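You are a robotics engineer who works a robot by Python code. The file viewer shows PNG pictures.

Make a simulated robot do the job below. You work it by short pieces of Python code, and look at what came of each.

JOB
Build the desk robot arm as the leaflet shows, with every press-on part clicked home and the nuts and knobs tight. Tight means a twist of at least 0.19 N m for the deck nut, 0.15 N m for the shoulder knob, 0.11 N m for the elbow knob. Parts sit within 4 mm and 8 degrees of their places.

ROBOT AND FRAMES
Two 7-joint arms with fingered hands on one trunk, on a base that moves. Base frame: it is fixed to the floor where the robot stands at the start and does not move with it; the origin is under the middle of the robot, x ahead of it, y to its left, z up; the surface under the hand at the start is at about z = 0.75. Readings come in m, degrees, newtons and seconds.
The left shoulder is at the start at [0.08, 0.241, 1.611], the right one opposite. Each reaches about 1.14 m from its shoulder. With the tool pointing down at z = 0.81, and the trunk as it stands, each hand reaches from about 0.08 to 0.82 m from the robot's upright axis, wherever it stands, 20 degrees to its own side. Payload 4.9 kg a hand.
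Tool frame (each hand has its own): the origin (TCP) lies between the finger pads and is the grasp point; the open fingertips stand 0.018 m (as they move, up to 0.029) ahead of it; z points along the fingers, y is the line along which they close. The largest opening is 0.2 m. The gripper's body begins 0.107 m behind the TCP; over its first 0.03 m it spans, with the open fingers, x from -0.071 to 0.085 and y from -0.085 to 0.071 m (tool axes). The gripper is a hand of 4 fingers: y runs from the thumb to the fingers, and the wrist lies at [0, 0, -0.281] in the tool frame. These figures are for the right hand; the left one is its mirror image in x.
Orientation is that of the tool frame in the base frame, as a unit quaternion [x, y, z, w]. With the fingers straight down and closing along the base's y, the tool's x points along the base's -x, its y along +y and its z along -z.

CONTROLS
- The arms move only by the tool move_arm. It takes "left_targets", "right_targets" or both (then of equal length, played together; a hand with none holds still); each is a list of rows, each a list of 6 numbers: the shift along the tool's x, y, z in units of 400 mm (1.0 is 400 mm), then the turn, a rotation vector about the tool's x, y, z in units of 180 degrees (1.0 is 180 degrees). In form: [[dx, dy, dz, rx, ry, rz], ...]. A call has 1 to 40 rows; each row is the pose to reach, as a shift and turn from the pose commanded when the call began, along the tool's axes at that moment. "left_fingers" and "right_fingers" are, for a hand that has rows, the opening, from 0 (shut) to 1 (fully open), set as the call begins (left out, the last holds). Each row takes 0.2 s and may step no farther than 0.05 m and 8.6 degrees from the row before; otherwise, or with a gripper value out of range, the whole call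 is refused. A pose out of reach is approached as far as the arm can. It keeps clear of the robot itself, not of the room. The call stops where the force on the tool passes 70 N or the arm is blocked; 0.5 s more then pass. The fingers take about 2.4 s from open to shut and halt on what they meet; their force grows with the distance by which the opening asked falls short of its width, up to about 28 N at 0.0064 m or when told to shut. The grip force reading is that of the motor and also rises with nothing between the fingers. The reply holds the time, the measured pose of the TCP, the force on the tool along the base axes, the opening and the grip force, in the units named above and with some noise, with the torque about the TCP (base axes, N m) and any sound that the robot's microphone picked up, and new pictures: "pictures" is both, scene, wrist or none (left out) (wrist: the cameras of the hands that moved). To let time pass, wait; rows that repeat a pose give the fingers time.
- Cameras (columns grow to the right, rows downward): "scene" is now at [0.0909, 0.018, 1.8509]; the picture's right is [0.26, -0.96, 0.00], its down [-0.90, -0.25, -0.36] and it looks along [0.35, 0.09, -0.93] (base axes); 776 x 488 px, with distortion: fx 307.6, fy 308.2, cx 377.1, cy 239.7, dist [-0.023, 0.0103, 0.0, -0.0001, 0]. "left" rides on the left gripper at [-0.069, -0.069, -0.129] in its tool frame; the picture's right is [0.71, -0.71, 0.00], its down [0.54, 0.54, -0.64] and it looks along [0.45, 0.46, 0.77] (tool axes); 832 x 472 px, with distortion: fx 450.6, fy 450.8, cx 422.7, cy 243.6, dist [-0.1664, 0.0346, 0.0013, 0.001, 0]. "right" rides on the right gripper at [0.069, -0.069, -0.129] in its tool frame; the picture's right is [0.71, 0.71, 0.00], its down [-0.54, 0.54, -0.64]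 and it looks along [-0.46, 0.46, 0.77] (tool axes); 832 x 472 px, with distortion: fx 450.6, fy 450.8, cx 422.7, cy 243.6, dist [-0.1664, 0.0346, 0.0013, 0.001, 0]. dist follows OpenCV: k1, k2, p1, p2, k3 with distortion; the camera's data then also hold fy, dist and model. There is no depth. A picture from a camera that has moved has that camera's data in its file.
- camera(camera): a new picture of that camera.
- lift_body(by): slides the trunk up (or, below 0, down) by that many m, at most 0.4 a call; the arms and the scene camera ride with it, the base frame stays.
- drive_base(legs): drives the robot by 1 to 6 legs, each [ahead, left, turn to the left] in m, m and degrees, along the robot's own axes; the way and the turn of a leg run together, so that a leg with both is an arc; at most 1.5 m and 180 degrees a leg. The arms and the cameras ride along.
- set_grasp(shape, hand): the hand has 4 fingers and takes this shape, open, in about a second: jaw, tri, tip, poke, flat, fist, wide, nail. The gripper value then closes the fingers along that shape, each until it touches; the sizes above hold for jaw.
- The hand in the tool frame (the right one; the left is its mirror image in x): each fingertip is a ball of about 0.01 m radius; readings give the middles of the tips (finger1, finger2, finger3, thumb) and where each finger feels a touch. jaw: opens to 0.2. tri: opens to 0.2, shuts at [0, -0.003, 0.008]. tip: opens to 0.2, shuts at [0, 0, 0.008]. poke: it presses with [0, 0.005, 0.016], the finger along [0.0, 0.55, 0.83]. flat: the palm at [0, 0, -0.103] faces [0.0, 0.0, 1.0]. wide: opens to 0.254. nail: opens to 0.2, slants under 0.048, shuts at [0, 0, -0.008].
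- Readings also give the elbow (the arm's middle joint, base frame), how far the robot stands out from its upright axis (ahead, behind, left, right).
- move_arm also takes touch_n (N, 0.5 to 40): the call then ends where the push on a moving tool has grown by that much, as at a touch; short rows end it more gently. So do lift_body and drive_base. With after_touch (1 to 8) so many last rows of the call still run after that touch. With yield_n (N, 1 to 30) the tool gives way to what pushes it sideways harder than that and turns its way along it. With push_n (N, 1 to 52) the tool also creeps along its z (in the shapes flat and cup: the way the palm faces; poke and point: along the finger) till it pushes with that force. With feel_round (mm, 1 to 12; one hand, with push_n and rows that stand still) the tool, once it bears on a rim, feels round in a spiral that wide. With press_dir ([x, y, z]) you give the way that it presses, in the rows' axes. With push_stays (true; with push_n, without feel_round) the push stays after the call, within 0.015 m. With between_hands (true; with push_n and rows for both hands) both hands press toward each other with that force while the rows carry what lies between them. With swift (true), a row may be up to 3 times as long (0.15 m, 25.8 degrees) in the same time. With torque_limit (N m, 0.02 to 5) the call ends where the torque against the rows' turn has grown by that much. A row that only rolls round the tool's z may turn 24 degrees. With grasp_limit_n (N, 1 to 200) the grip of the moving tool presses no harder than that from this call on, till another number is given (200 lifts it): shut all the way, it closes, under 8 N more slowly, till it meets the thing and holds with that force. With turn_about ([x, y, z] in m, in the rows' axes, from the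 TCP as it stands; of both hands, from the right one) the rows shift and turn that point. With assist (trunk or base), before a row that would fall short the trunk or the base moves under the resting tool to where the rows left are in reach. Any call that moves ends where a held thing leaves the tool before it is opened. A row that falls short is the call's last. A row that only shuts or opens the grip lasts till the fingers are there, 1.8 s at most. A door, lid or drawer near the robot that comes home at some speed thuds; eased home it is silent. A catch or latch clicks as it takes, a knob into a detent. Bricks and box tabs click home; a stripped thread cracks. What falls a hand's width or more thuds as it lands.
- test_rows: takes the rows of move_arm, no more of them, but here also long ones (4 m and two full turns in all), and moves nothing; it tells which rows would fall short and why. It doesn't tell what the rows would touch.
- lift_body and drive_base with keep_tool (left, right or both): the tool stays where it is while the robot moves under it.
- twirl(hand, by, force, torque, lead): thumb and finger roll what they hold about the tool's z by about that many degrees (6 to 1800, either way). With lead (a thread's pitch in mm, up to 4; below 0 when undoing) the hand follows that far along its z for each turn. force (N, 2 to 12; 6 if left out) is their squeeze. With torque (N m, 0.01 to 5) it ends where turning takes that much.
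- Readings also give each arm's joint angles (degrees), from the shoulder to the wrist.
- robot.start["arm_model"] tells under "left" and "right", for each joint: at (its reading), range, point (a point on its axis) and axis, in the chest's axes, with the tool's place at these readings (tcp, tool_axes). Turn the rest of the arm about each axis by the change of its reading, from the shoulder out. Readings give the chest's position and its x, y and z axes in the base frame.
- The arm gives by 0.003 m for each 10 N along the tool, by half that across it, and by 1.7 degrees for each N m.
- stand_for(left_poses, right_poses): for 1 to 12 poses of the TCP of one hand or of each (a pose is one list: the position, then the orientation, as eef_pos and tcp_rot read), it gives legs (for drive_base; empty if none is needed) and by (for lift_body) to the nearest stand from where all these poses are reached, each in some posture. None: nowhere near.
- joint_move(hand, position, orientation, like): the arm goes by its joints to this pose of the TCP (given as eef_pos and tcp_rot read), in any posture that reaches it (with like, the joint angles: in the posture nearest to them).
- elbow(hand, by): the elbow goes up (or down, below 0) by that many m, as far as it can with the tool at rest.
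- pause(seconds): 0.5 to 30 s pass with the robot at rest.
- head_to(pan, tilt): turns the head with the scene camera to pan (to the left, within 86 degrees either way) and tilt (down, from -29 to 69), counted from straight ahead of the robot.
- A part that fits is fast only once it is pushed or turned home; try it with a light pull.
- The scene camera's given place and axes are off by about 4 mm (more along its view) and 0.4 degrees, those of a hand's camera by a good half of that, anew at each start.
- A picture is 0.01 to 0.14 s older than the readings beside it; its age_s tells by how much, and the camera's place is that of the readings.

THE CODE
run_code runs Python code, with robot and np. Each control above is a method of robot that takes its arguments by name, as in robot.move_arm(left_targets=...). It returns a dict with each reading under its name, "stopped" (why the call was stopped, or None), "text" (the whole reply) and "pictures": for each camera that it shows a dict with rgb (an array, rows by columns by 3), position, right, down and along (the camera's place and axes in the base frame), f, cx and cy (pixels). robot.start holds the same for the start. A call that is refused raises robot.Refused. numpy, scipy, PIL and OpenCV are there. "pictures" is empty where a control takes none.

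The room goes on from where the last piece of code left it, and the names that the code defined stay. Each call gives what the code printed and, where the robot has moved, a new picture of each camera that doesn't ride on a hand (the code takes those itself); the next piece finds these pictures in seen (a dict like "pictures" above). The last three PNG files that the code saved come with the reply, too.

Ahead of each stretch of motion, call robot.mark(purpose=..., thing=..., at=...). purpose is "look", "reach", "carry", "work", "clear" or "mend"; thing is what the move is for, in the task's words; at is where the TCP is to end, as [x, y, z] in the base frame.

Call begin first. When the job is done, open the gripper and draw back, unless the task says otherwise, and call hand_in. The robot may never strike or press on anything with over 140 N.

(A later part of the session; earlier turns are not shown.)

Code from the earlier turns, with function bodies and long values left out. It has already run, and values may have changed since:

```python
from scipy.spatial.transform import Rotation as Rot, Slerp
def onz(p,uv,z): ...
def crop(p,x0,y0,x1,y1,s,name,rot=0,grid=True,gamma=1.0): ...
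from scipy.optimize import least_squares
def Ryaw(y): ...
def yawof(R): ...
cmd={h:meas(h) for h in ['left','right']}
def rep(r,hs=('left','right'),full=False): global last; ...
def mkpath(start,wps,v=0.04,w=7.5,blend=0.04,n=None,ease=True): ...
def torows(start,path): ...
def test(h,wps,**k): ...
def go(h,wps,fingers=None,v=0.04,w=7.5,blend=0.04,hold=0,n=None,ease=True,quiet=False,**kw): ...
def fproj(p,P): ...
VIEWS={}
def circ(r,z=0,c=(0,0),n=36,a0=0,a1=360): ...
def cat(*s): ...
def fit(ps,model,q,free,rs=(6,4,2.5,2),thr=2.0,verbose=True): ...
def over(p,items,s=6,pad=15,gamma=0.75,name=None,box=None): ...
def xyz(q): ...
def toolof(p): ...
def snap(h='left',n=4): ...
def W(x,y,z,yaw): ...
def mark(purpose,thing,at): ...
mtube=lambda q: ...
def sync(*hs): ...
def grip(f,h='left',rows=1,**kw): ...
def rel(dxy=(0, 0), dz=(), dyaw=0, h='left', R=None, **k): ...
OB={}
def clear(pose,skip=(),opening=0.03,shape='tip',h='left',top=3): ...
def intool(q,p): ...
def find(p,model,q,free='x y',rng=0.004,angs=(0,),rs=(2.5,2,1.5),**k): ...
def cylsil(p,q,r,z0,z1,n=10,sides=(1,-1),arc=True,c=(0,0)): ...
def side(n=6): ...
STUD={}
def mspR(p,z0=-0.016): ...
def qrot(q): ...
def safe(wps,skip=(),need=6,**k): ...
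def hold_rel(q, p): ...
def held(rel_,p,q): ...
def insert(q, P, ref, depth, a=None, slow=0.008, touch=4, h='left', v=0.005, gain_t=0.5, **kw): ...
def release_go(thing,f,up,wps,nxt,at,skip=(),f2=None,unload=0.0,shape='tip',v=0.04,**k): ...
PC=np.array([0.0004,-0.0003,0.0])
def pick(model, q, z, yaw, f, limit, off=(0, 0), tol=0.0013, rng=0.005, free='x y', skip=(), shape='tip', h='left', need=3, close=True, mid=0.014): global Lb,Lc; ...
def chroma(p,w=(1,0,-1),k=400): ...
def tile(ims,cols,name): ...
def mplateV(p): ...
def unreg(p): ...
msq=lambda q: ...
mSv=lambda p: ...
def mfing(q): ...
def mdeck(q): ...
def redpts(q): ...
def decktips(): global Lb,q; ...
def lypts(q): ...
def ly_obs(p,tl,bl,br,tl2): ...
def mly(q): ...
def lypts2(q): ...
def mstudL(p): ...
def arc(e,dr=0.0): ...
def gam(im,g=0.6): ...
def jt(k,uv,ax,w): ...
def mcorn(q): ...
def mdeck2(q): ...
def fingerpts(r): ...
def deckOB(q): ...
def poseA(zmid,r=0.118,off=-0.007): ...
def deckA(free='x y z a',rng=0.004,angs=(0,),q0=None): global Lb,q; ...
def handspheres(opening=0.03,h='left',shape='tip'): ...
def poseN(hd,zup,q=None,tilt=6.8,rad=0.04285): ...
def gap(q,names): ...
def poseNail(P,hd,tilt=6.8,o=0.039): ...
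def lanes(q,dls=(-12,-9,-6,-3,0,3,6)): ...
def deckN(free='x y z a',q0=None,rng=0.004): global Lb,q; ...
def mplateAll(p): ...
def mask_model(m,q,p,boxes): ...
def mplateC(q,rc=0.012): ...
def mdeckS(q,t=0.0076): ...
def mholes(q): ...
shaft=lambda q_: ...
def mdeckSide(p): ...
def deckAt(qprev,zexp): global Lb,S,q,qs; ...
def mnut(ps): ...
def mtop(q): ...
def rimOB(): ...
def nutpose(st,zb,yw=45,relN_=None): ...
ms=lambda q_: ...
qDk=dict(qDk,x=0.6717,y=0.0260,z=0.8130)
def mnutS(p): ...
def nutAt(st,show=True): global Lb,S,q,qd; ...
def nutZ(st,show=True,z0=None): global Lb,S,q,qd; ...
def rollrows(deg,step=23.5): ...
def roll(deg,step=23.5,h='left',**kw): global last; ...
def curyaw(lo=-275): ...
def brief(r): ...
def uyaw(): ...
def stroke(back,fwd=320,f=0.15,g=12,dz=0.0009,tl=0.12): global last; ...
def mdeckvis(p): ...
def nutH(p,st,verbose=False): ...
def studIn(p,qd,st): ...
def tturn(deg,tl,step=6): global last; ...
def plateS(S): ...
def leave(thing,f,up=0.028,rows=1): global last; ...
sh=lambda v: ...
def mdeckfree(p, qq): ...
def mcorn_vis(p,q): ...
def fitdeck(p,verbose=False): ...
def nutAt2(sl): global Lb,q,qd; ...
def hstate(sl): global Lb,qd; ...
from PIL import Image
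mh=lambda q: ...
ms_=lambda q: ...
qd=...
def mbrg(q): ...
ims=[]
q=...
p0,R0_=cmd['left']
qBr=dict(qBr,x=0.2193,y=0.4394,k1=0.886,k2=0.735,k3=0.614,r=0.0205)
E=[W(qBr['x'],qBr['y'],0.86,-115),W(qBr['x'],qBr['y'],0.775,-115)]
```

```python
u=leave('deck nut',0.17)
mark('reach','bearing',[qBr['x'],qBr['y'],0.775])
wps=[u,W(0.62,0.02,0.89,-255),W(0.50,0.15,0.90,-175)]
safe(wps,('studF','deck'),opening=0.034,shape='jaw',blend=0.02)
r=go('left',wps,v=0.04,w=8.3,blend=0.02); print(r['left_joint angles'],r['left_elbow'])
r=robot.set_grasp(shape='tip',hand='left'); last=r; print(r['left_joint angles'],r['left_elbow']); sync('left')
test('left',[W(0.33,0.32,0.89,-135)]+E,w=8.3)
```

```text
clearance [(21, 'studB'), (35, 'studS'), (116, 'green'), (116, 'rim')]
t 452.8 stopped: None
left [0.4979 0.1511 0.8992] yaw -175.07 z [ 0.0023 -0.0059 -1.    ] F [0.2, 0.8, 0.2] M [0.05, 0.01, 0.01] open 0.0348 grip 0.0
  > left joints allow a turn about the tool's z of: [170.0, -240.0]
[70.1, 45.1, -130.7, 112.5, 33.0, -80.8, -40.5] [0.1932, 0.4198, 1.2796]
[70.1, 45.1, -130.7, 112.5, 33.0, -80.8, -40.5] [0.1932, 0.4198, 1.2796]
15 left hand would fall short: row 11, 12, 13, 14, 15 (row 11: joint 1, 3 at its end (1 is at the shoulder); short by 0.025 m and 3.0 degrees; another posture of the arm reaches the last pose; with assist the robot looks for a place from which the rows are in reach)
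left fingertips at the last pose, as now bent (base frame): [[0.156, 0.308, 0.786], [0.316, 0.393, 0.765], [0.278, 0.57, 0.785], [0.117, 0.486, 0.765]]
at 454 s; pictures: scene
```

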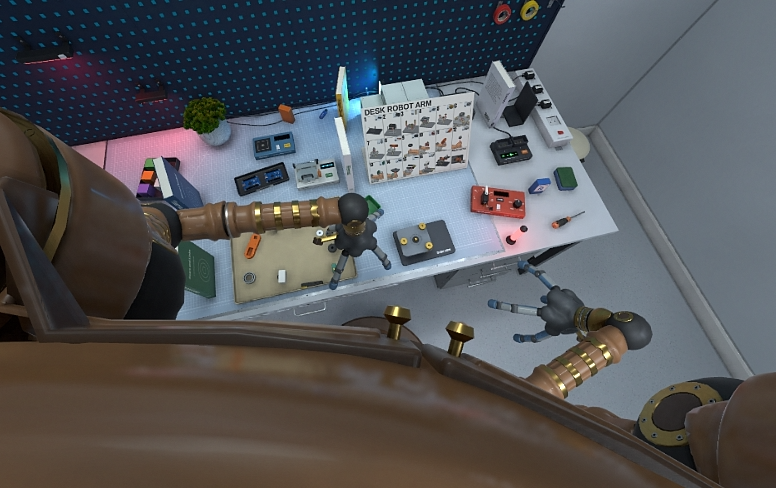

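```python
r=robot.elbow(hand='left',by=-0.12); last=r; print(r['t'],r['stopped'],r['left_joint angles'],r['left_elbow']); print([l for l in r['text'].split('\n') if 'elbow' in l]); sync('left')
test('left',[W(0.33,0.32,0.89,-135)]+E,w=8.3)
```

```text
455.8 None [106.3, 23.8, -139.2, 112.5, 15.7, -93.7, -68.7] [0.0957, 0.2588, 1.1949]
['left_elbow: [0.0957, 0.2588, 1.1949]', 'right_elbow: [0.2464, -0.3263, 1.1726]']
15 left hand would fall short: row 11, 12, 13, 14, 15 (row 11: joint 1, 3 at its end (1 is at the shoulder); short by 0.025 m and 3.0 degrees; another posture of the arm reaches the last pose; with assist the robot looks for a place from which the rows are in reach)
left fingertips at the last pose, as now bent (base frame): [[0.157, 0.307, 0.787], [0.318, 0.393, 0.766], [0.28, 0.572, 0.788], [0.12, 0.485, 0.766]]
at 456 s; pictures: scene
```

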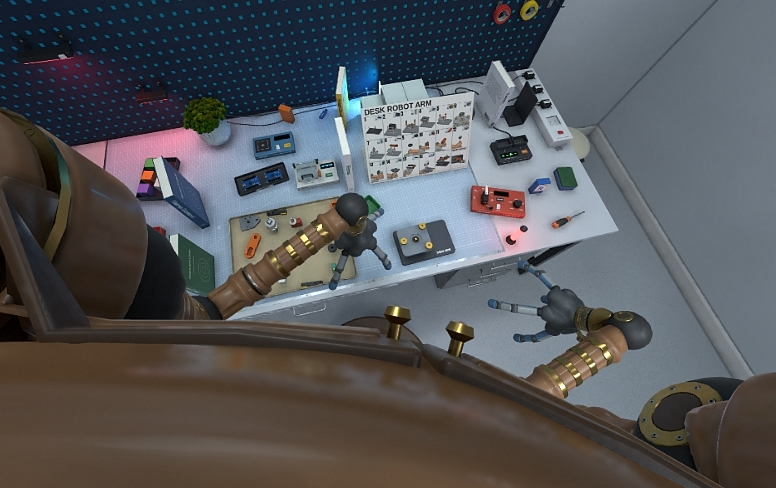

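```python
am=robot.start['arm_model']['left']; print(am if not isinstance(am,dict) else {k:v for k,v in am.items()})
print(last['chest position'],last['chest axes'])
```

```text
{'at': [30.12, 13.77, 7.08, 101.8, -1.8, -115.31, 52.23], 'range': [[-107.0, 107.0], [-66.0, 124.0], [-147.0, 147.0], [2.0, 147.0], [-164.0, 164.0], [-115.0, 115.0], [-172.0, 172.0]], 'point': [[0.074, 0.2379, 0.1111], [0.0743, 0.2381, 0.0008], [0.1024, 0.2544, -0.1294], [0.1998, 0.3167, -0.4232], [0.3089, 0.3996, -0.4032], [0.5088, 0.5547, -0.2817], [0.5092, 0.5549, -0.3517]], 'axis': [[-0.0035, -0.0017, 1.0], [0.5018, -0.865, 0.0002], [-0.2092, -0.1211, 0.9703], [0.6014, -0.7984, 0.03], [-0.712, -0.5526, -0.4332], [0.6125, -0.7905, 0.0017], [-0.0059, -0.0025, 1.0]], 'slides': [False, False, False, False, False, False, False], 'tcp': [0.5104, 0.5554, -0.5624], 'tool_axes': [[-1.0, 0.0, -0.0059], [0.0, 1.0, 0.0025], [0.0059, 0.0025, -1.0]]}
[0.1732, -0.1335, 1.6134] [[0.9391, 0.3435, -0.0013], [-0.3435, 0.9391, 0.0004], [0.0014, 0.0001, 1.0]]
at 456 s; pictures: none, as the robot has not moved
```

```python
RG=np.array(am['range'])
def FK(J,r=None,pts=False):
    r=r or last; C=np.array(r['chest position']); A=np.array(r['chest axes']).T
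    R=Rot.identity(); t=np.zeros(3); out=[]
    for j,a0,p,ax in zip(J,am['at'],am['point'],am['axis']):
        p=np.array(p); out.append(C+A@(R.apply(p)+t))
        Ri=Rot.from_rotvec(np.array(ax)/np.linalg.norm(ax)*np.radians(j-a0)); t=R.apply(p-Ri.apply(p))+t; R=R*Ri
    P=C+A@(R.apply(am['tcp'])+t); Rt=Rot.from_matrix(A)*R*Rot.from_matrix(np.array(am['tool_axes']).T)
    return (P,Rt,np.array(out)) if pts else (P,Rt)
J0=np.array(last['left_joint angles']); P,R=FK(J0); print(P,yawof(R),R.apply([0,0,1]))
def IK(pose,like,w=0.02):
    def res(J):
        P,R=FK(J); return np.r_[(P-pose[0])*100,(R*pose[1].inv()).as_rotvec()*30,(J-like)*w*0.1]
    s=least_squares(res,np.clip(like,RG[:,0]+3,RG[:,1]-3),bounds=(RG[:,0]+2,RG[:,1]-2)); return s.x,np.abs(s.fun[:6]).max()
NAT=np.array([11.4,-29.1,30.9,103.8,14.7,-78.7,-101.4])
for yw in (-115,-205,-295):
    for like in (J0,NAT):
        J,e=IK(W(qBr['x'],qBr['y'],0.775,yw),like); print(yw,np.round(J),round(e,2))
for T in (W(0.33,0.30,0.93,-135),W(0.40,0.22,0.93,-135)):
    J1,e=IK(T,NAT); print(np.round(J1),e)
    for s in np.linspace(0,1,9):
        P,R=FK(J0+(J1-J0)*s); print('  ',P.round(3),round(yawof(R)),R.apply([0,0,1]).round(2),clear((P,R),(),0.2,'tip',top=1))
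```

```text
[0.4951 0.1472 0.9004] -175.10248397962334 [ 0.0026 -0.0045 -1.    ]
-115 [ 105.   60. -145.   91.   47.  -48.  -25.] 1.23
-115 [ 13. -18.  32.  94.  10. -78. -90.] 0.0
-205 [ 105.   60. -145.   91.   47.  -48. -115.] 1.23
-205 [ -25.  -31.   46.   94.   23.  -72. -159.] 0.0
-295 [  94.   60. -145.   97.   35.  -59. -170.] 7.16
-295 [ -87.  -64.   22.   93.   28.  -39. -170.] 2.71
[  7. -28.  12. 125.   6. -97. -82.] 0.00024005116800143532
   [0.495 0.147 0.9  ] -175 [ 0. -0. -1.] [(101, 'deck')]
   [0.603 0.159 0.971] -172 [ 0.18 -0.02 -0.98] [(128, 'whitebook')]
   [0.669 0.162 1.031] -168 [ 0.31 -0.05 -0.95] [(82, 'whitebook')]
   [0.696 0.163 1.066] -164 [ 0.39 -0.09 -0.92] [(78, 'whitebook')]
   [0.687 0.168 1.068] -158 [ 0.41 -0.12 -0.9 ] [(86, 'whitebook')]
   [0.643 0.179 1.04 ] -151 [ 0.38 -0.14 -0.92] [(103, 'whitebook')]
   [0.565 0.199 0.994] -144 [ 0.29 -0.13 -0.95] [(54, 'whitebook')]
   [0.457 0.236 0.95 ] -139 [ 0.16 -0.09 -0.98] [(132, 'whitebook')]
   [0.33 0.3  0.93] -135 [ 0. -0. -1.] [(123, 'green')]
[  3. -25.   0. 124.   0. -98. -68.] 0.0003385214901757694
   [0.495 0.147 0.9  ] -175 [ 0. -0. -1.] [(101, 'deck')]
   [0.598 0.15  0.966] -172 [ 0.17 -0.01 -0.99] [(124, 'studS')]
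   [0.663 0.14  1.023] -168 [ 0.29 -0.04 -0.96] [(102, 'whitebook')]
   [0.693 0.128 1.059] -163 [ 0.36 -0.08 -0.93] [(108, 'whitebook')]
   [0.69  0.12  1.065] -158 [ 0.38 -0.11 -0.92] [(124, 'whitebook')]
   [0.657 0.119 1.044] -151 [ 0.35 -0.13 -0.93] [(152, 'whitebook')]
   [0.594 0.13  1.005] -145 [ 0.27 -0.13 -0.96] [(110, 'whitebook')]
   [0.505 0.161 0.96 ] -139 [ 0.15 -0.09 -0.99] [(115, 'whitebook')]
   [0.4  0.22 0.93] -135 [ 0. -0. -1.] [(141, 'cam')]
at 456 s; pictures: none, as the robot has not moved
```

```python
def trow(wps,**k):
    path=mkpath(cmd['left'],wps,**k); return len(path),robot.test_rows(left_targets=torows(cmd['left'],path[:40]))['text'].split('\n')[0][:150]
for d in [(0.54,0.12),(0.57,0.10),(0.60,0.08),(0.63,0.06),(0.66,0.04),(0.60,0.0),(0.56,-0.04)]:
    for yw in (-150,-110):
        for z in (0.88,):
            print(d,yw,trow([W(d[0],d[1],z,yw),W(0.36,0.28,0.89,-120)]+E,w=8.3,blend=0.02))
```

```text
(0.54, 0.12) -150 (19, 'left hand would fall short: row 15, 16, 17, 18, 19 (row 15: joint 1, 3 at its end (1 is at the shoulder); short by 0.029 m and 1.0 degrees; another po')
(0.54, 0.12) -110 (24, 'left hand would fall short: row 20, 21, 22, 23, 24 (row 20: joint 1, 3 at its end (1 is at the shoulder); short by 0.029 m and 1.0 degrees; another po')
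(0.57, 0.1) -150 (20, 'left hand would fall short: row 16, 17, 18, 19, 20 (row 16: joint 1, 3 at its end (1 is at the shoulder); short by 0.02 m and 1.0 degrees; another pos')
(0.57, 0.1) -110 (24, 'left hand would fall short: row 20, 21, 22, 23, 24 (row 20: joint 1, 3 at its end (1 is at the shoulder); short by 0.02 m and 1.0 degrees; another pos')
(0.6, 0.08) -150 (21, 'left hand would fall short: row 17, 18, 19, 20, 21 (row 17: joint 1, 3 at its end (1 is at the shoulder); short by 0.019 m and 1.0 degrees; another po')
(0.6, 0.08) -110 (25, 'left hand would fall short: row 21, 22, 23, 24, 25 (row 21: joint 1, 3 at its end (1 is at the shoulder); short by 0.02 m and 1.0 degrees; another pos')
(0.63, 0.06) -150 (22, 'left hand would fall short: row 18, 19, 20, 21, 22 (row 18: joint 1, 3 at its end (1 is at the shoulder); short by 0.021 m and 1.0 degrees; another po')
(0.63, 0.06) -110 (26, 'left hand would fall short: row 22, 23, 24, 25, 26 (row 22: joint 1, 3 at its end (1 is at the shoulder); short by 0.02 m and 1.0 degrees; another pos')
(0.66, 0.04) -150 (24, 'left hand would fall short: row 20, 21, 22, 23, 24 (row 20: joint 1, 3 at its end (1 is at the shoulder); short by 0.02 m and 1.0 degrees; another pos')
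(0.66, 0.04) -110 (27, 'left hand would fall short: row 23, 24, 25, 26, 27 (row 23: joint 1, 3 at its end (1 is at the shoulder); short by 0.02 m and 1.0 degrees; another pos')
(0.6, 0.0) -150 (23, 'left hand would fall short: row 19, 20, 21, 22, 23 (row 19: joint 1, 3 at its end (1 is at the shoulder); short by 0.021 m and 1.0 degrees; another po')
(0.6, 0.0) -110 (27, 'left hand would fall short: row 23, 24, 25, 26, 27 (row 23: joint 1, 3 at its end (1 is at the shoulder); short by 0.02 m and 1.0 degrees; another pos')
(0.56, -0.04) -150 (24, 'left hand would fall short: row 20, 21, 22, 23, 24 (row 20: joint 1, 3 at its end (1 is at the shoulder); short by 0.02 m and 1.0 degrees; another pos')
(0.56, -0.04) -110 (27, 'left hand would fall short: row 23, 24, 25, 26, 27 (row 23: joint 1, 3 at its end (1 is at the shoulder); short by 0.02 m and 1.0 degrees; another pos')
at 456 s; pictures: scene
```

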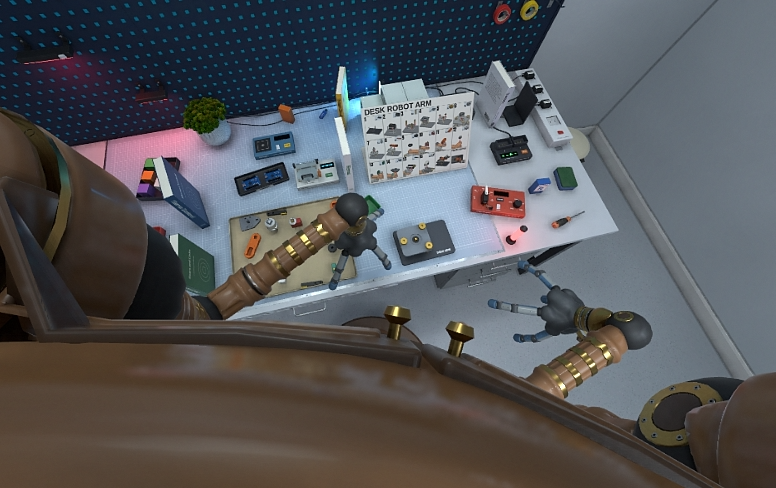

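```python
P0=FK(J0)[0]; out=[]
for T in [(0.40,0.22),(0.42,0.15),(0.45,0.10),(0.50,0.15),(0.50,0.25),(0.45,0.30),(0.42,0.38),(0.55,0.1),(0.58,0.08),(0.55,0.2)]:
  for z in (0.92,1.0):
    for like in (NAT,np.array([40,-10,-30,110,5,-95,-80.])):
        J1,e=IK(W(T[0],T[1],z,-135),like); P1=FK(J1)[0]; dev=0; cl=(999,''); zmin=9
        for s in np.linspace(0,1,13):
            P,R=FK(J0+(J1-J0)*s); k=np.clip((P-P0)@(P1-P0)/((P1-P0)@(P1-P0)),0,1); dev=max(dev,np.linalg.norm(P-P0-k*(P1-P0))); zmin=min(zmin,P[2])
            cl=min(cl,clear((P,R),(),0.2,'tip',top=1)[0])
        print(T,z,np.round(J1).astype(int),'dev %.2f'%dev,cl)
```

```text
(0.4, 0.22) 0.92 [  3 -26   0 122   0 -97 -68] dev 0.26 (101, 'deck')
(0.4, 0.22) 0.92 [ 36 -28 -20 122  -9 -96 -84] dev 0.25 (53, 'whitebook')
(0.4, 0.22) 1.0 [   2  -24    1  133    1 -109  -68] dev 0.27 (101, 'deck')
(0.4, 0.22) 1.0 [  36  -27  -22  133  -10 -107  -84] dev 0.26 (86, 'whitebook')
(0.42, 0.15) 0.92 [  2 -26  -9 122  -4 -97 -59] dev 0.26 (101, 'deck')
(0.42, 0.15) 0.92 [ 33 -31 -27 122 -13 -94 -75] dev 0.26 (93, 'whitebook')
(0.42, 0.15) 1.0 [   0  -24   -9  132   -4 -108  -58] dev 0.27 (101, 'deck')
(0.42, 0.15) 1.0 [  32  -30  -29  132  -14 -106  -75] dev 0.26 (101, 'deck')
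(0.45, 0.1) 0.92 [ -1 -23 -15 120  -6 -98 -51] dev 0.26 (101, 'deck')
(0.45, 0.1) 0.92 [ 32 -29 -34 120 -16 -95 -67] dev 0.25 (101, 'deck')
(0.45, 0.1) 1.0 [  -4  -21  -14  130   -5 -110  -49] dev 0.24 (101, 'deck')
(0.45, 0.1) 1.0 [  31  -28  -37  130  -17 -106  -67] dev 0.24 (101, 'deck')
(0.5, 0.15) 0.92 [  -7  -15   -6  115   -1 -100  -53] dev 0.23 (86, 'studS')
(0.5, 0.15) 0.92 [ 35 -20 -36 115 -12 -98 -67] dev 0.21 (86, 'studS')
(0.5, 0.15) 1.0 [  -9  -13   -5  124   -1 -111  -52] dev 0.20 (101, 'deck')
(0.5, 0.15) 1.0 [  34  -18  -39  124  -12 -110  -66] dev 0.18 (101, 'deck')
(0.5, 0.25) 0.92 [  -5  -12    5  112    1 -100  -65] dev 0.24 (39, 'whitebook')
(0.5, 0.25) 0.92 [  38  -14  -30  112   -7 -100  -76] dev 0.20 (-2, 'whitebook')
(0.5, 0.25) 1.0 [  -6  -10    6  121    1 -112  -65] dev 0.21 (52, 'whitebook')
(0.5, 0.25) 1.0 [  38  -12  -31  121   -6 -111  -75] dev 0.17 (46, 'whitebook')
(0.45, 0.3) 0.92 [   0  -15   10  114    3 -100  -74] dev 0.25 (20, 'whitebook')
(0.45, 0.3) 0.92 [ 41 -16 -22 114  -6 -99 -86] dev 0.23 (8, 'whitebook')
(0.45, 0.3) 1.0 [  -1  -13   11  124    3 -111  -74] dev 0.24 (51, 'whitebook')
(0.45, 0.3) 1.0 [  41  -14  -24  124   -6 -111  -85] dev 0.21 (63, 'whitebook')
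(0.42, 0.38) 0.92 [   2  -12   19  111    4 -100  -85] dev 0.25 (4, 'whitebook')
(0.42, 0.38) 0.92 [  46  -12  -17  111   -3 -100  -95] dev 0.23 (36, 'whitebook')
(0.42, 0.38) 1.0 [   2  -10   21  121    4 -112  -86] dev 0.25 (60, 'whitebook')
(0.42, 0.38) 1.0 [  46  -10  -18  121   -3 -112  -94] dev 0.21 (63, 'whitebook')
(0.55, 0.1) 0.92 [ -14   -9   -7  109   -1 -101  -44] dev 0.18 (76, 'studS')
(0.55, 0.1) 0.92 [  33  -13  -46  109  -10 -100  -54] dev 0.15 (76, 'studS')
(0.55, 0.1) 1.0 [ -16   -7   -6  118   -1 -112  -43] dev 0.14 (101, 'deck')
(0.55, 0.1) 1.0 [  31  -10  -48  118   -8 -111  -52] dev 0.11 (101, 'deck')
(0.58, 0.08) 0.92 [ -19   -4   -6  105    0 -101  -40] dev 0.15 (76, 'studF')
(0.58, 0.08) 0.92 [  30   -7  -49  105   -5 -100  -46] dev 0.11 (76, 'studF')
(0.58, 0.08) 1.0 [ -20   -3   -5  114    0 -112  -40] dev 0.12 (101, 'deck')
(0.58, 0.08) 1.0 [  27   -4  -49  114   -3 -112  -44] dev 0.08 (101, 'deck')
(0.55, 0.2) 0.92 [ -10   -7    2  108    0 -101  -57] dev 0.19 (56, 'whitebook')
(0.55, 0.2) 0.92 [  35  -10  -38  108   -6 -100  -64] dev 0.14 (35, 'whitebook')
(0.55, 0.2) 1.0 [ -11   -5    3  117    0 -112  -57] dev 0.16 (56, 'whitebook')
(0.55, 0.2) 1.0 [  34   -7  -39  117   -5 -112  -63] dev 0.11 (47, 'whitebook')
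at 456 s; pictures: none, as the robot has not moved
```

```python
T=W(0.52,0.10,0.96,-135); J1,e=IK(T,np.array([25,-15,-38,118,-10,-105,-57.])); P1=FK(J1)[0]; print(np.round(J1),e)
for s in np.linspace(0,1,9):
    P,R=FK(J0+(J1-J0)*s); k=np.clip((P-P0)@(P1-P0)/((P1-P0)@(P1-P0)),0,1); print(P.round(3),round(np.linalg.norm(P-P0-k*(P1-P0)),3),clear((P,R),(),0.2,'tip',top=2))
r=robot.joint_move(hand='left',position=[float(x) for x in T[0]],orientation=[float(x) for x in T[1].as_quat()],like=[float(x) for x in J1]); rep(r,['left']); print(r['left_joint angles'],r['left_elbow'])
cmd['left']=T; sync('left')
print(trow([W(0.33,0.32,0.89,-120)]+E,w=8.3))
```

```text
[  25.  -16.  -39.  117.  -10. -105.  -55.] 1.3176885689247943e-05
[0.495 0.147 0.9  ] 0.0 [(101, 'deck'), (108, 'studS')]
[0.572 0.15  0.946] 0.07 [(105, 'studS'), (114, 'deck')]
[0.628 0.143 0.988] 0.119 [(125, 'whitebook'), (144, 'studS')]
[0.661 0.13  1.019] 0.156 [(120, 'whitebook'), (174, 'studS')]
[0.672 0.116 1.036] 0.171 [(133, 'whitebook'), (179, 'studS')]
[0.664 0.103 1.035] 0.162 [(158, 'whitebook'), (185, 'studS')]
[0.635 0.094 1.02 ] 0.129 [(156, 'whitebook'), (189, 'deck')]
[0.586 0.092 0.992] 0.074 [(140, 'whitebook'), (158, 'studF')]
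[0.52 0.1  0.96] 0.0 [(119, 'studS'), (128, 'deck')]
Traceback (most recent call last):
  File "code198", line 4, in <module>
    r=robot.joint_move(hand='left',position=[float(x) for x in T[0]],orientation=[float(x) for x in T[1].as_quat()],like=[float(x) for x in J1]); rep(r,['left']); print(r['left_joint angles'],r['left_elbow'])
Refused: it found no way there; nothing moved
at 456 s; pictures: scene
```

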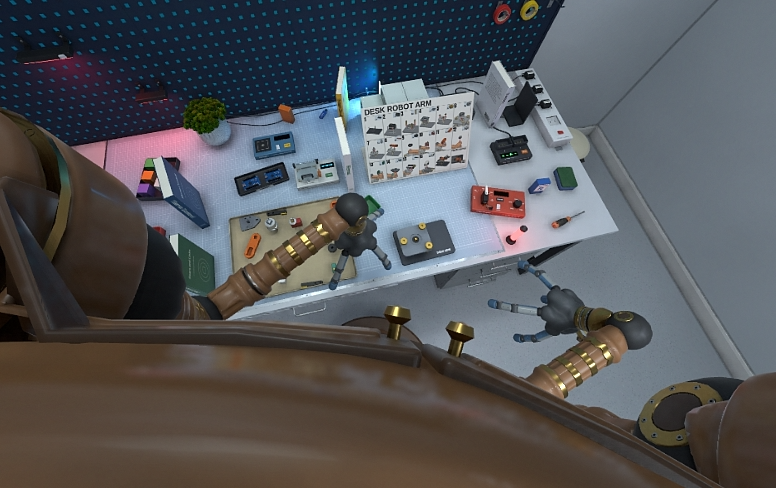

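```python
done=False
for Tp,like in [((0.56,0.09,0.94),[20,-9,-36,112,-6,-104,-50]),((0.59,0.07,0.93),[20,-5,-40,106,-4,-101,-45]),((0.62,0.05,0.93),[15,2,-42,102,0,-101,-40]),((0.66,0.03,0.93),[10,8,-40,95,0,-101,-40])]:
    T=W(*Tp,-135); J1,e=IK(T,np.array(like,float))
    cl=min(clear(FK(J0+(J1-J0)*s),(),0.2,'tip',top=1)[0] for s in np.linspace(0,1,11)); print(Tp,np.round(J1),cl)
    if cl[0]<60: continue
    try:
        r=robot.joint_move(hand='left',position=[float(x) for x in T[0]],orientation=[float(x) for x in T[1].as_quat()],like=[float(x) for x in J1]); done=True; break
    except robot.Refused as ex: print(ex)
if done:
    rep(r,['left']); print(r['left_joint angles'],r['left_elbow']); cmd['left']=T; sync('left')
    print(trow([W(0.33,0.32,0.89,-120)]+E,w=8.3))
```

```text
(0.56, 0.09, 0.94) [  19.   -9.  -38.  110.   -5. -103.  -48.] (97, 'studS')
t 461.5 stopped: None
left [0.5599 0.0897 0.9396] yaw -134.82 z [-0.0034  0.0029 -1.    ] F [-0.4, 0.0, -0.3] M [0.01, -0.01, -0.02] open 0.1989 grip 0.1
[22.5, -9.8, -41.1, 110.6, -6.8, -103.1, -48.2] [0.1497, 0.0706, 1.1675]
(17, 'every row is in reach')
at 462 s; pictures: scene
```

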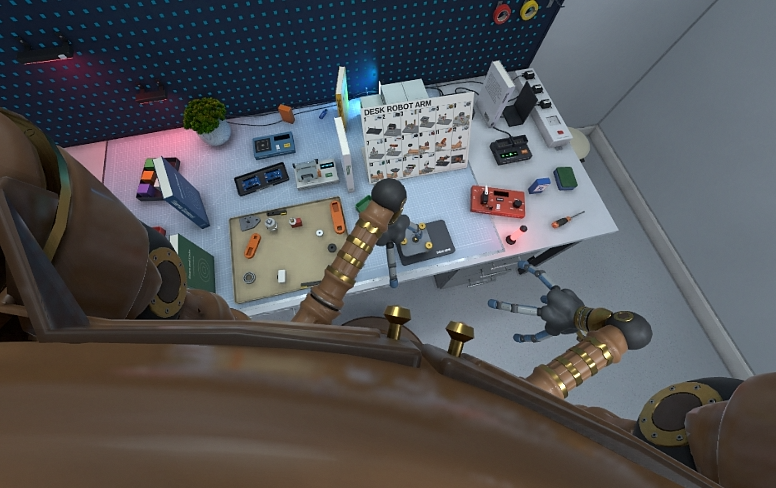

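```python
wps=[W(0.33,0.32,0.89,-120),W(qBr['x']+0.003,qBr['y']-0.003,0.84,-115),W(qBr['x'],qBr['y'],0.797,-115)]
safe(wps[:2],(),opening=0.12)
r=go('left',wps,fingers=0.27,v=0.035,blend=0.05)
La=snap(); q=find(La,mbrg,qBr,'x y',rng=0.005,rs=(1.5,1.2,1)); print(intool(q,La)*1000); over(La,[(mbrg,q)],s=2,box=(0,0,832,472),name='a.png')
```

```text
clearance [(30, 'greenbook'), (57, 'cam'), (57, 'rim'), (63, 'turret')]
t 465.6 stopped: None
left [0.2179 0.4398 0.7976] yaw -115.01 z [-0.004  -0.0049 -1.    ] F [-0.8, -0.5, -0.5] M [0.05, 0.0, 0.01] open 0.0545 grip 0.0
  > left joints allow a turn about the tool's z of: [150.0, -280.0]
L145 [0.2174 0.4388 0.7981] yaw -114.97 z [-0.0027 -0.0027]
{'x': 0.21836, 'y': 0.43903, 'z': 0.767, 'a': 0, 'r': 0.0205, 'k1': 0.886, 'k2': 0.735, 'k3': 0.614} n 97 / 112 med 0.14 in 0.97
[ 0.7404  0.8176 31.0578]
at 466 s; pictures: scene, a.png
```

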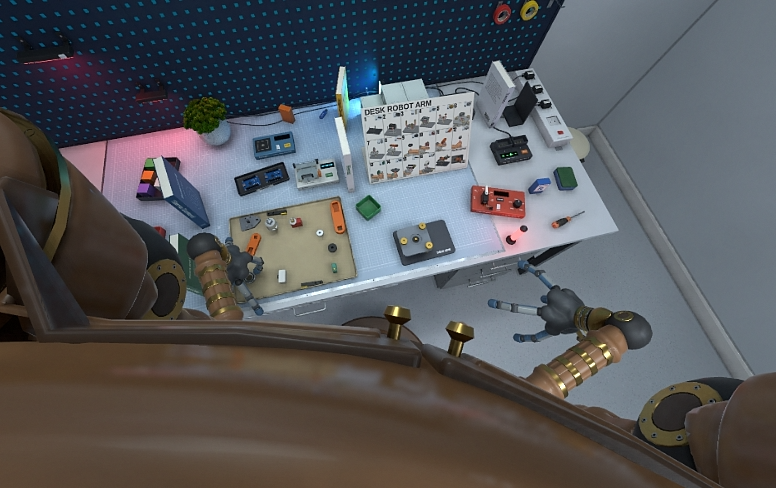

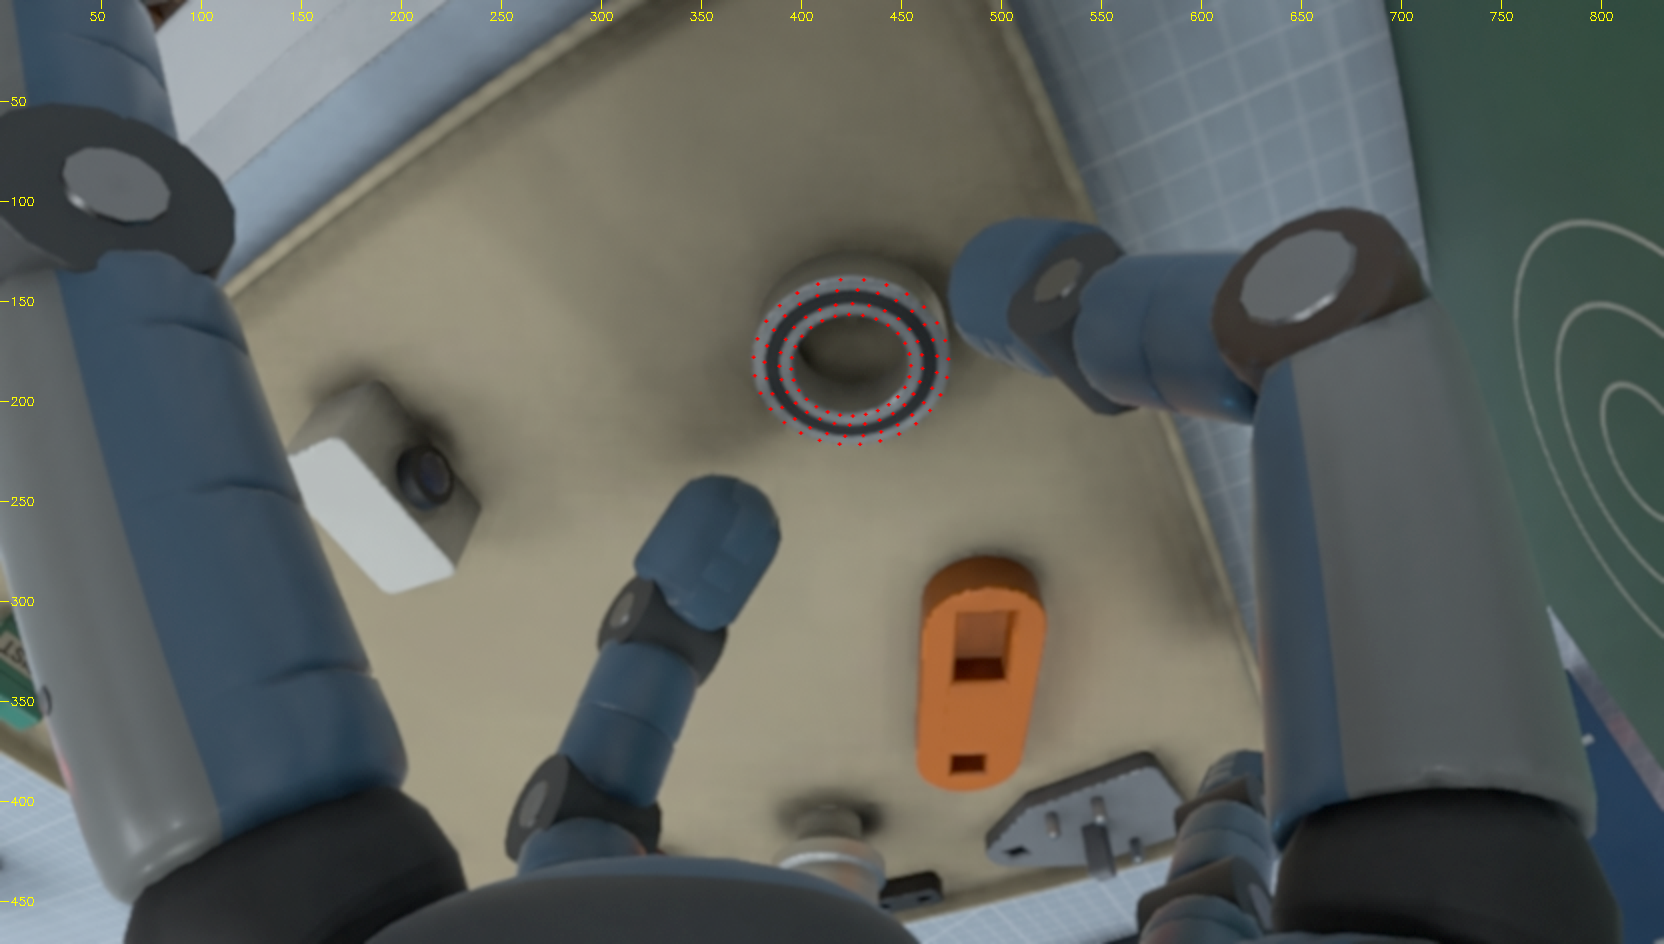

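```python
Lfore=La; qBr=q; d=intool(q,La)-PC; print(clear(W(q['x'],q['y'],0.775,-115),('brg',),0.054,'tip'),clear(W(q['x'],q['y'],0.775,-115),('brg',),0.04,'creep'))
dz=d[2]-0.0082
rows=[[d[0]*min(1,2*k)/0.4*0.7,d[1]*min(1,2*k)/0.4*0.7,dz*k/0.4,0,0,0] for k in (0.25,0.6,0.85,1.0)]
r=robot.move_arm(left_targets=rows); rep(r,['left']); sync('left')
Lb=snap(); q=find(Lb,mbrg,q,'x y',rng=0.003,rs=(1.5,1.2,1)); q2=fit(Lb,mbrg,q,'x y z',rs=(1.2,1)); print(intool(q,Lb)*1000-PC*1000,intool(q2,Lb)*1000-PC*1000); over(Lb,[(mbrg,q)],s=3,box=(240,70,620,370),name='a.png')
```

```text
[(16, 'rim'), (25, 'fore'), (42, 'greenbook')] [(13, 'rim'), (15, 'fore'), (47, 'greenbook')]
t 466.8 stopped: None
left [0.2181 0.44   0.7736] yaw -115.01 z [-0.004  -0.0049 -1.    ] F [-0.1, -0.1, 0.7] M [-0.02, -0.01, -0.03] open 0.0545 grip 0.1
  > left joints allow a turn about the tool's z of: [160.0, -280.0]
L146 [0.2195 0.44   0.7748] yaw -115.02 z [-0.0028 -0.0017]
{'x': 0.21944, 'y': 0.44011, 'z': 0.767, 'a': 0, 'r': 0.0205, 'k1': 0.886, 'k2': 0.735, 'k3': 0.614} n 104 / 112 med 0.16 in 0.92
{'x': 0.21969, 'y': 0.44019, 'z': 0.76662, 'a': 0, 'r': 0.0205, 'k1': 0.886, 'k2': 0.735, 'k3': 0.614} n 103 / 112 med 0.13 in 0.96
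[-0.3201  0.1974  7.7884] [-0.1335  0.3945  8.1704]
at 467 s; pictures: scene, a.png
```

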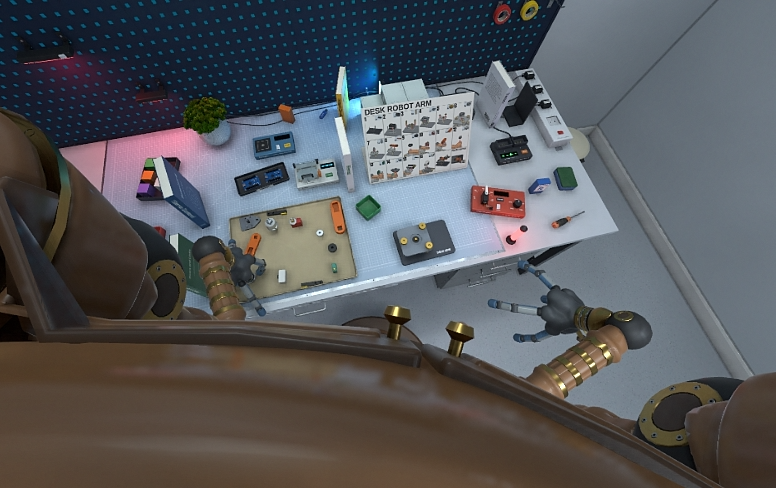

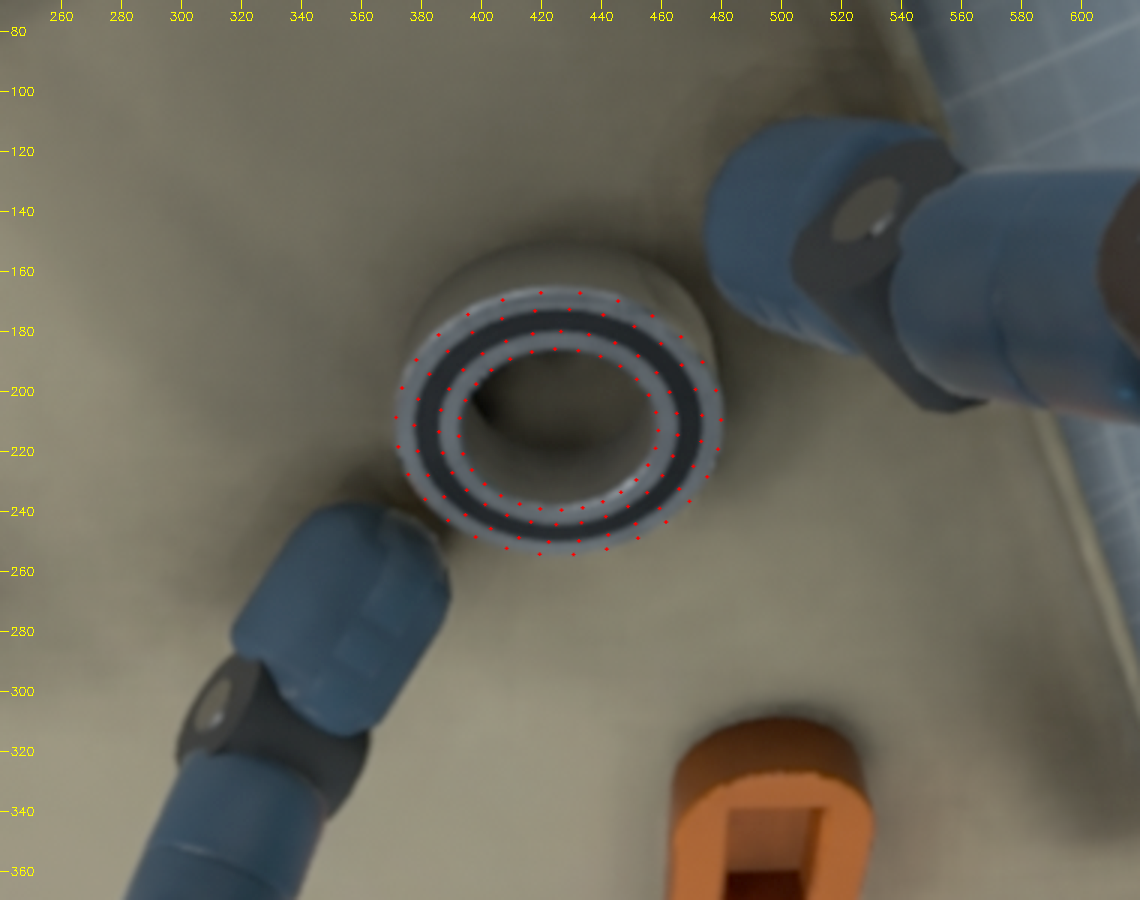

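```python
r=grip(0,grasp_limit_n=7); last=r
if r['left_grip_force']<5: r=grip(0,grasp_limit_n=7); last=r
print(r['left_fingertips'])
mark('carry','bearing',[qDk['x'],qDk['y'],0.833])
sync('left'); r=rel(dz=[0.015],v=0.008)
Lc=snap(); t,R=toolof(Lc); c=t+R.apply([0.0002,0,0.008]); q=find(Lc,mbrg,dict(q,x=c[0],y=c[1],z=c[2],tx=0,ty=0),'x y z',rng=0.003,rs=(1.5,1.2,1)); q=fit(Lc,mbrg,q,'x y z tx ty',rs=(1.2,1)); print(intool(q,Lc)*1000); over(Lc,[(mbrg,q)],s=3,box=(240,70,620,370),name='a.png')
relB=hold_rel(q,Lc); qBr=q
```

```text
t 468.3 stopped: None
left [0.2181 0.4399 0.7734] yaw -115.01 z [-0.004  -0.0049 -1.    ] F [0.2, -0.5, 0.9] M [-0.02, 0.0, -0.01] open 0.0384 grip 7.3
  > left_mean force: [0.12, 0.09, 0.07]
  > left_touch: [-, [-0.0003, 0.0198, 0.0086], -, [0.0002, -0.0221, 0.0082]]
  > right_mean force: [-0.22, 0.11, 0.08]
  > left joints allow a turn about the tool's z of: [160.0, -280.0]
[[-0.1348, 0.0003, -0.0039], [-0.0006, 0.0276, 0.0073], [0.1332, 0.0002, -0.0017], [0.0004, -0.028, 0.0081]]
t 469.3 stopped: None
left [0.219  0.4404 0.7893] yaw -115.01 z [-0.0034 -0.0022 -1.    ] F [-0.6, -0.6, -0.7] M [0.0, 0.02, -0.01] open 0.0384 grip 7.3
  > left_touch: [-, [0.0004, 0.0197, 0.0074], -, [0.0012, -0.0222, 0.0077]]
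  > left joints allow a turn about the tool's z of: [160.0, -280.0]
L147 [0.2197 0.4398 0.7904] yaw -114.97 z [-0.0025  0.0018]
{'x': 0.21814, 'y': 0.44056, 'z': 0.78301, 'a': 0, 'r': 0.0205, 'k1': 0.886, 'k2': 0.735, 'k3': 0.614, 'tx': 0, 'ty': 0} n 103 / 112 med 0.17 in 0.92
{'x': 0.21826, 'y': 0.44061, 'z': 0.78282, 'a': 0, 'r': 0.0205, 'k1': 0.886, 'k2': 0.735, 'k3': 0.614, 'tx': -0.15, 'ty': -0.3} n 103 / 112 med 0.14 in 0.92
[ 0.16   -1.6538  7.6127]
at 469 s; pictures: scene, a.png
```

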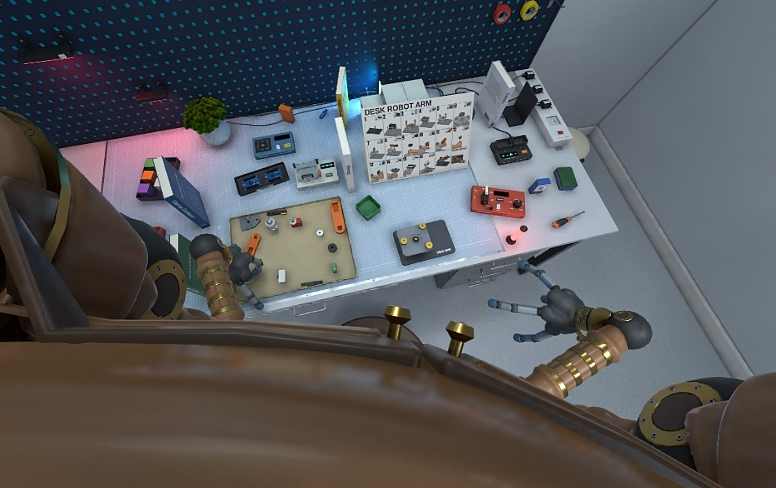

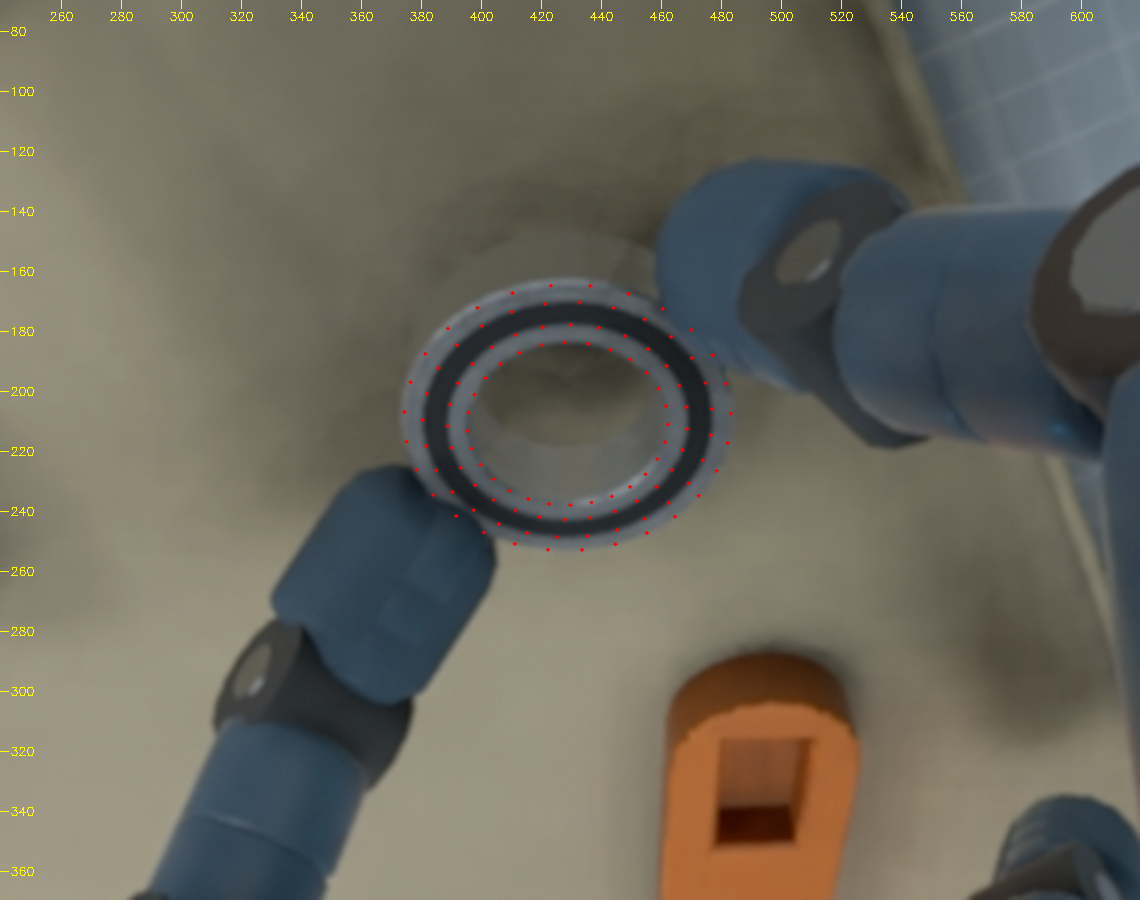

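```python
OB.pop('brg'); sync('left'); p0,R0_=cmd['left']
def partpose(rel_,P,yw): R=Ryaw(yw); return (np.array(P,float)-R.apply(rel_[0]),R)
H=partpose(relB,[0.6720,0.0240,0.813+0.0135+0.012],-39.7)
wps=[(p0+[0.003,-0.003,0.05],R0_),W(0.34,0.31,0.885,-100),W(0.56,0.11,0.89,-55),(H[0]+[-0.005,0.004,0.03],H[1]),H]
safe(wps,(),need=4,opening=0.04,shape='creep',blend=0.03); print(clear((H[0]-[0,0,0.012],H[1]),('deck',),0.052,'creep'))
n,tr=trow(wps,v=0.035,w=8.2,blend=0.03); print(n,tr)
if 'every row' in tr:
    r=go('left',wps,v=0.035,w=8.2,blend=0.03)
def brgAt():
    global Lb,q,qd
    Lb=snap(); q=find(Lb,mbrg,held(relB,Lb,qBr),'x y z',rng=0.002,rs=(1.5,1.2,1),verbose=False); q=fit(Lb,mbrg,q,'x y z tx ty',rs=(1.2,1)); qd=fitdeck(Lb,True)
    e=xyz(q)-xyz(qd); print('bearing top from the deck middle mm',e*1000,'in tool',intool(q,Lb)*1000)
    over(Lb,[(mbrg,q),(mdeckfree(Lb,qd),qd)],s=3,box=(220,40,640,370),name='a.png'); return e
e=brgAt()
```

```text
clearance [(14, 'deck'), (15, 'studB'), (15, 'studF'), (20, 'fore')]
[(11, 'studB'), (11, 'studF'), (36, 'studS')]
22 every row is in reach
t 474.5 stopped: None
left [0.6713 0.0249 0.8458] yaw -40.13 z [-0.0007 -0.0019 -1.    ] F [0.2, 0.4, -1.2] M [-0.01, 0.02, 0.03] open 0.0384 grip 6.8
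  > left_touch: [-, [0.0, 0.02, 0.0075], -, [0.001, -0.0222, 0.0085]]
  > left joints allow a turn about the tool's z of: [290.0, -110.0]
L148 [0.6716 0.0237 0.8476] yaw -40.14 z [-0.0006 -0.003 ]
{'x': 0.67055, 'y': 0.02266, 'z': 0.83972, 'a': np.float64(74.82), 'r': 0.0205, 'k1': 0.886, 'k2': 0.735, 'k3': 0.614, 'tx': 0.14, 'ty': 0.18} n 99 / 112 med 0.15 in 0.93
{'x': 0.67114, 'y': 0.02335, 'z': 0.81382, 'a': -40.08, 'L': 0.11111, 'W': 0.1059, 'ox': -0.00474, 'rs': 0.02198, 'rh': 0.00377, 'hs': 0.04605, 'rc': 0.01451, 'tx': 0, 'ty': 0} n 107 / 128 med 0.22 in 0.87
bearing top from the deck middle mm [-0.5901 -0.6896 25.9008] in tool [ 0.1575 -1.4986  7.8979]
at 475 s; pictures: scene, a.png
```

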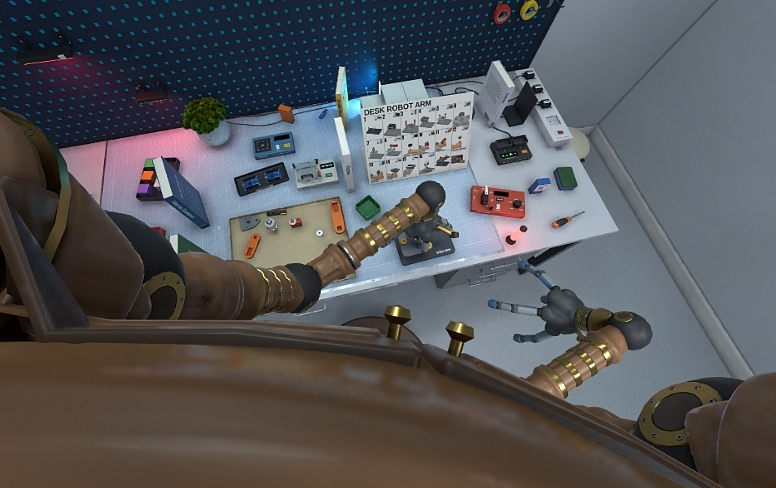

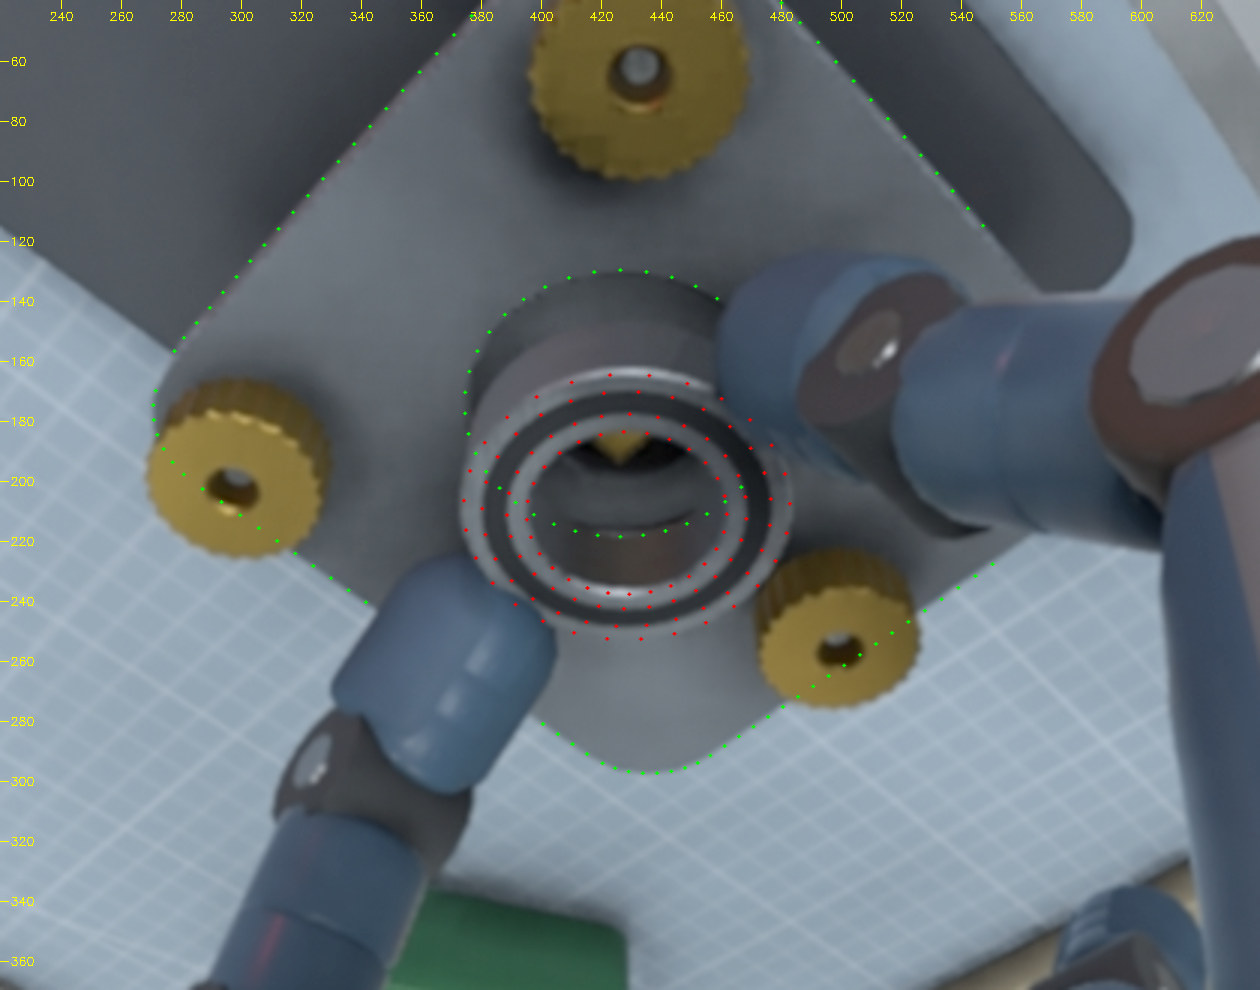

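```python
sync('left'); dz=0.0135+0.0022-e[2]
r=rel(-e[:2]*0.8,[dz*0.5,dz],v=0.008,blend=0.004)
e=brgAt(); I1=Image.open('a.png').copy()
Sd=side(); uv=fproj(Sd,xyz(qDk))[0].astype(int); I2=crop(Sd,uv[0]-35,uv[1]-25,uv[0]+35,uv[1]+45,9,None,gamma=0.7); tile([I1,I2],2,'a.png')
```

```text
t 475.6 stopped: None
left [0.6706 0.0252 0.8357] yaw -40.13 z [-0.0007 -0.0019 -1.    ] F [0.8, 0.0, -0.6] M [-0.01, -0.01, -0.03] open 0.0384 grip 6.9
  > left_touch: [-, [-0.0001, 0.0198, 0.0081], -, [0.0015, -0.0219, 0.0082]]
  > left joints allow a turn about the tool's z of: [290.0, -110.0]
L149 [0.6699 0.0258 0.8366] yaw -40.10 z [-0.0016 -0.0023]
{'x': 0.66883, 'y': 0.02484, 'z': 0.82858, 'a': np.float64(74.86), 'r': 0.0205, 'k1': 0.886, 'k2': 0.735, 'k3': 0.614, 'tx': 0.33, 'ty': 0.16} n 98 / 112 med 0.14 in 0.91
{'x': 0.6693, 'y': 0.02367, 'z': 0.81296, 'a': -39.94, 'L': 0.11111, 'W': 0.1059, 'ox': -0.00474, 'rs': 0.02198, 'rh': 0.00377, 'hs': 0.04605, 'rc': 0.01451, 'tx': 0, 'ty': 0} n 106 / 130 med 0.17 in 0.92
bearing top from the deck middle mm [-0.4707  1.1698 15.6219] in tool [ 0.2226 -1.4333  8.0194]
at 476 s; pictures: scene, a.png
```

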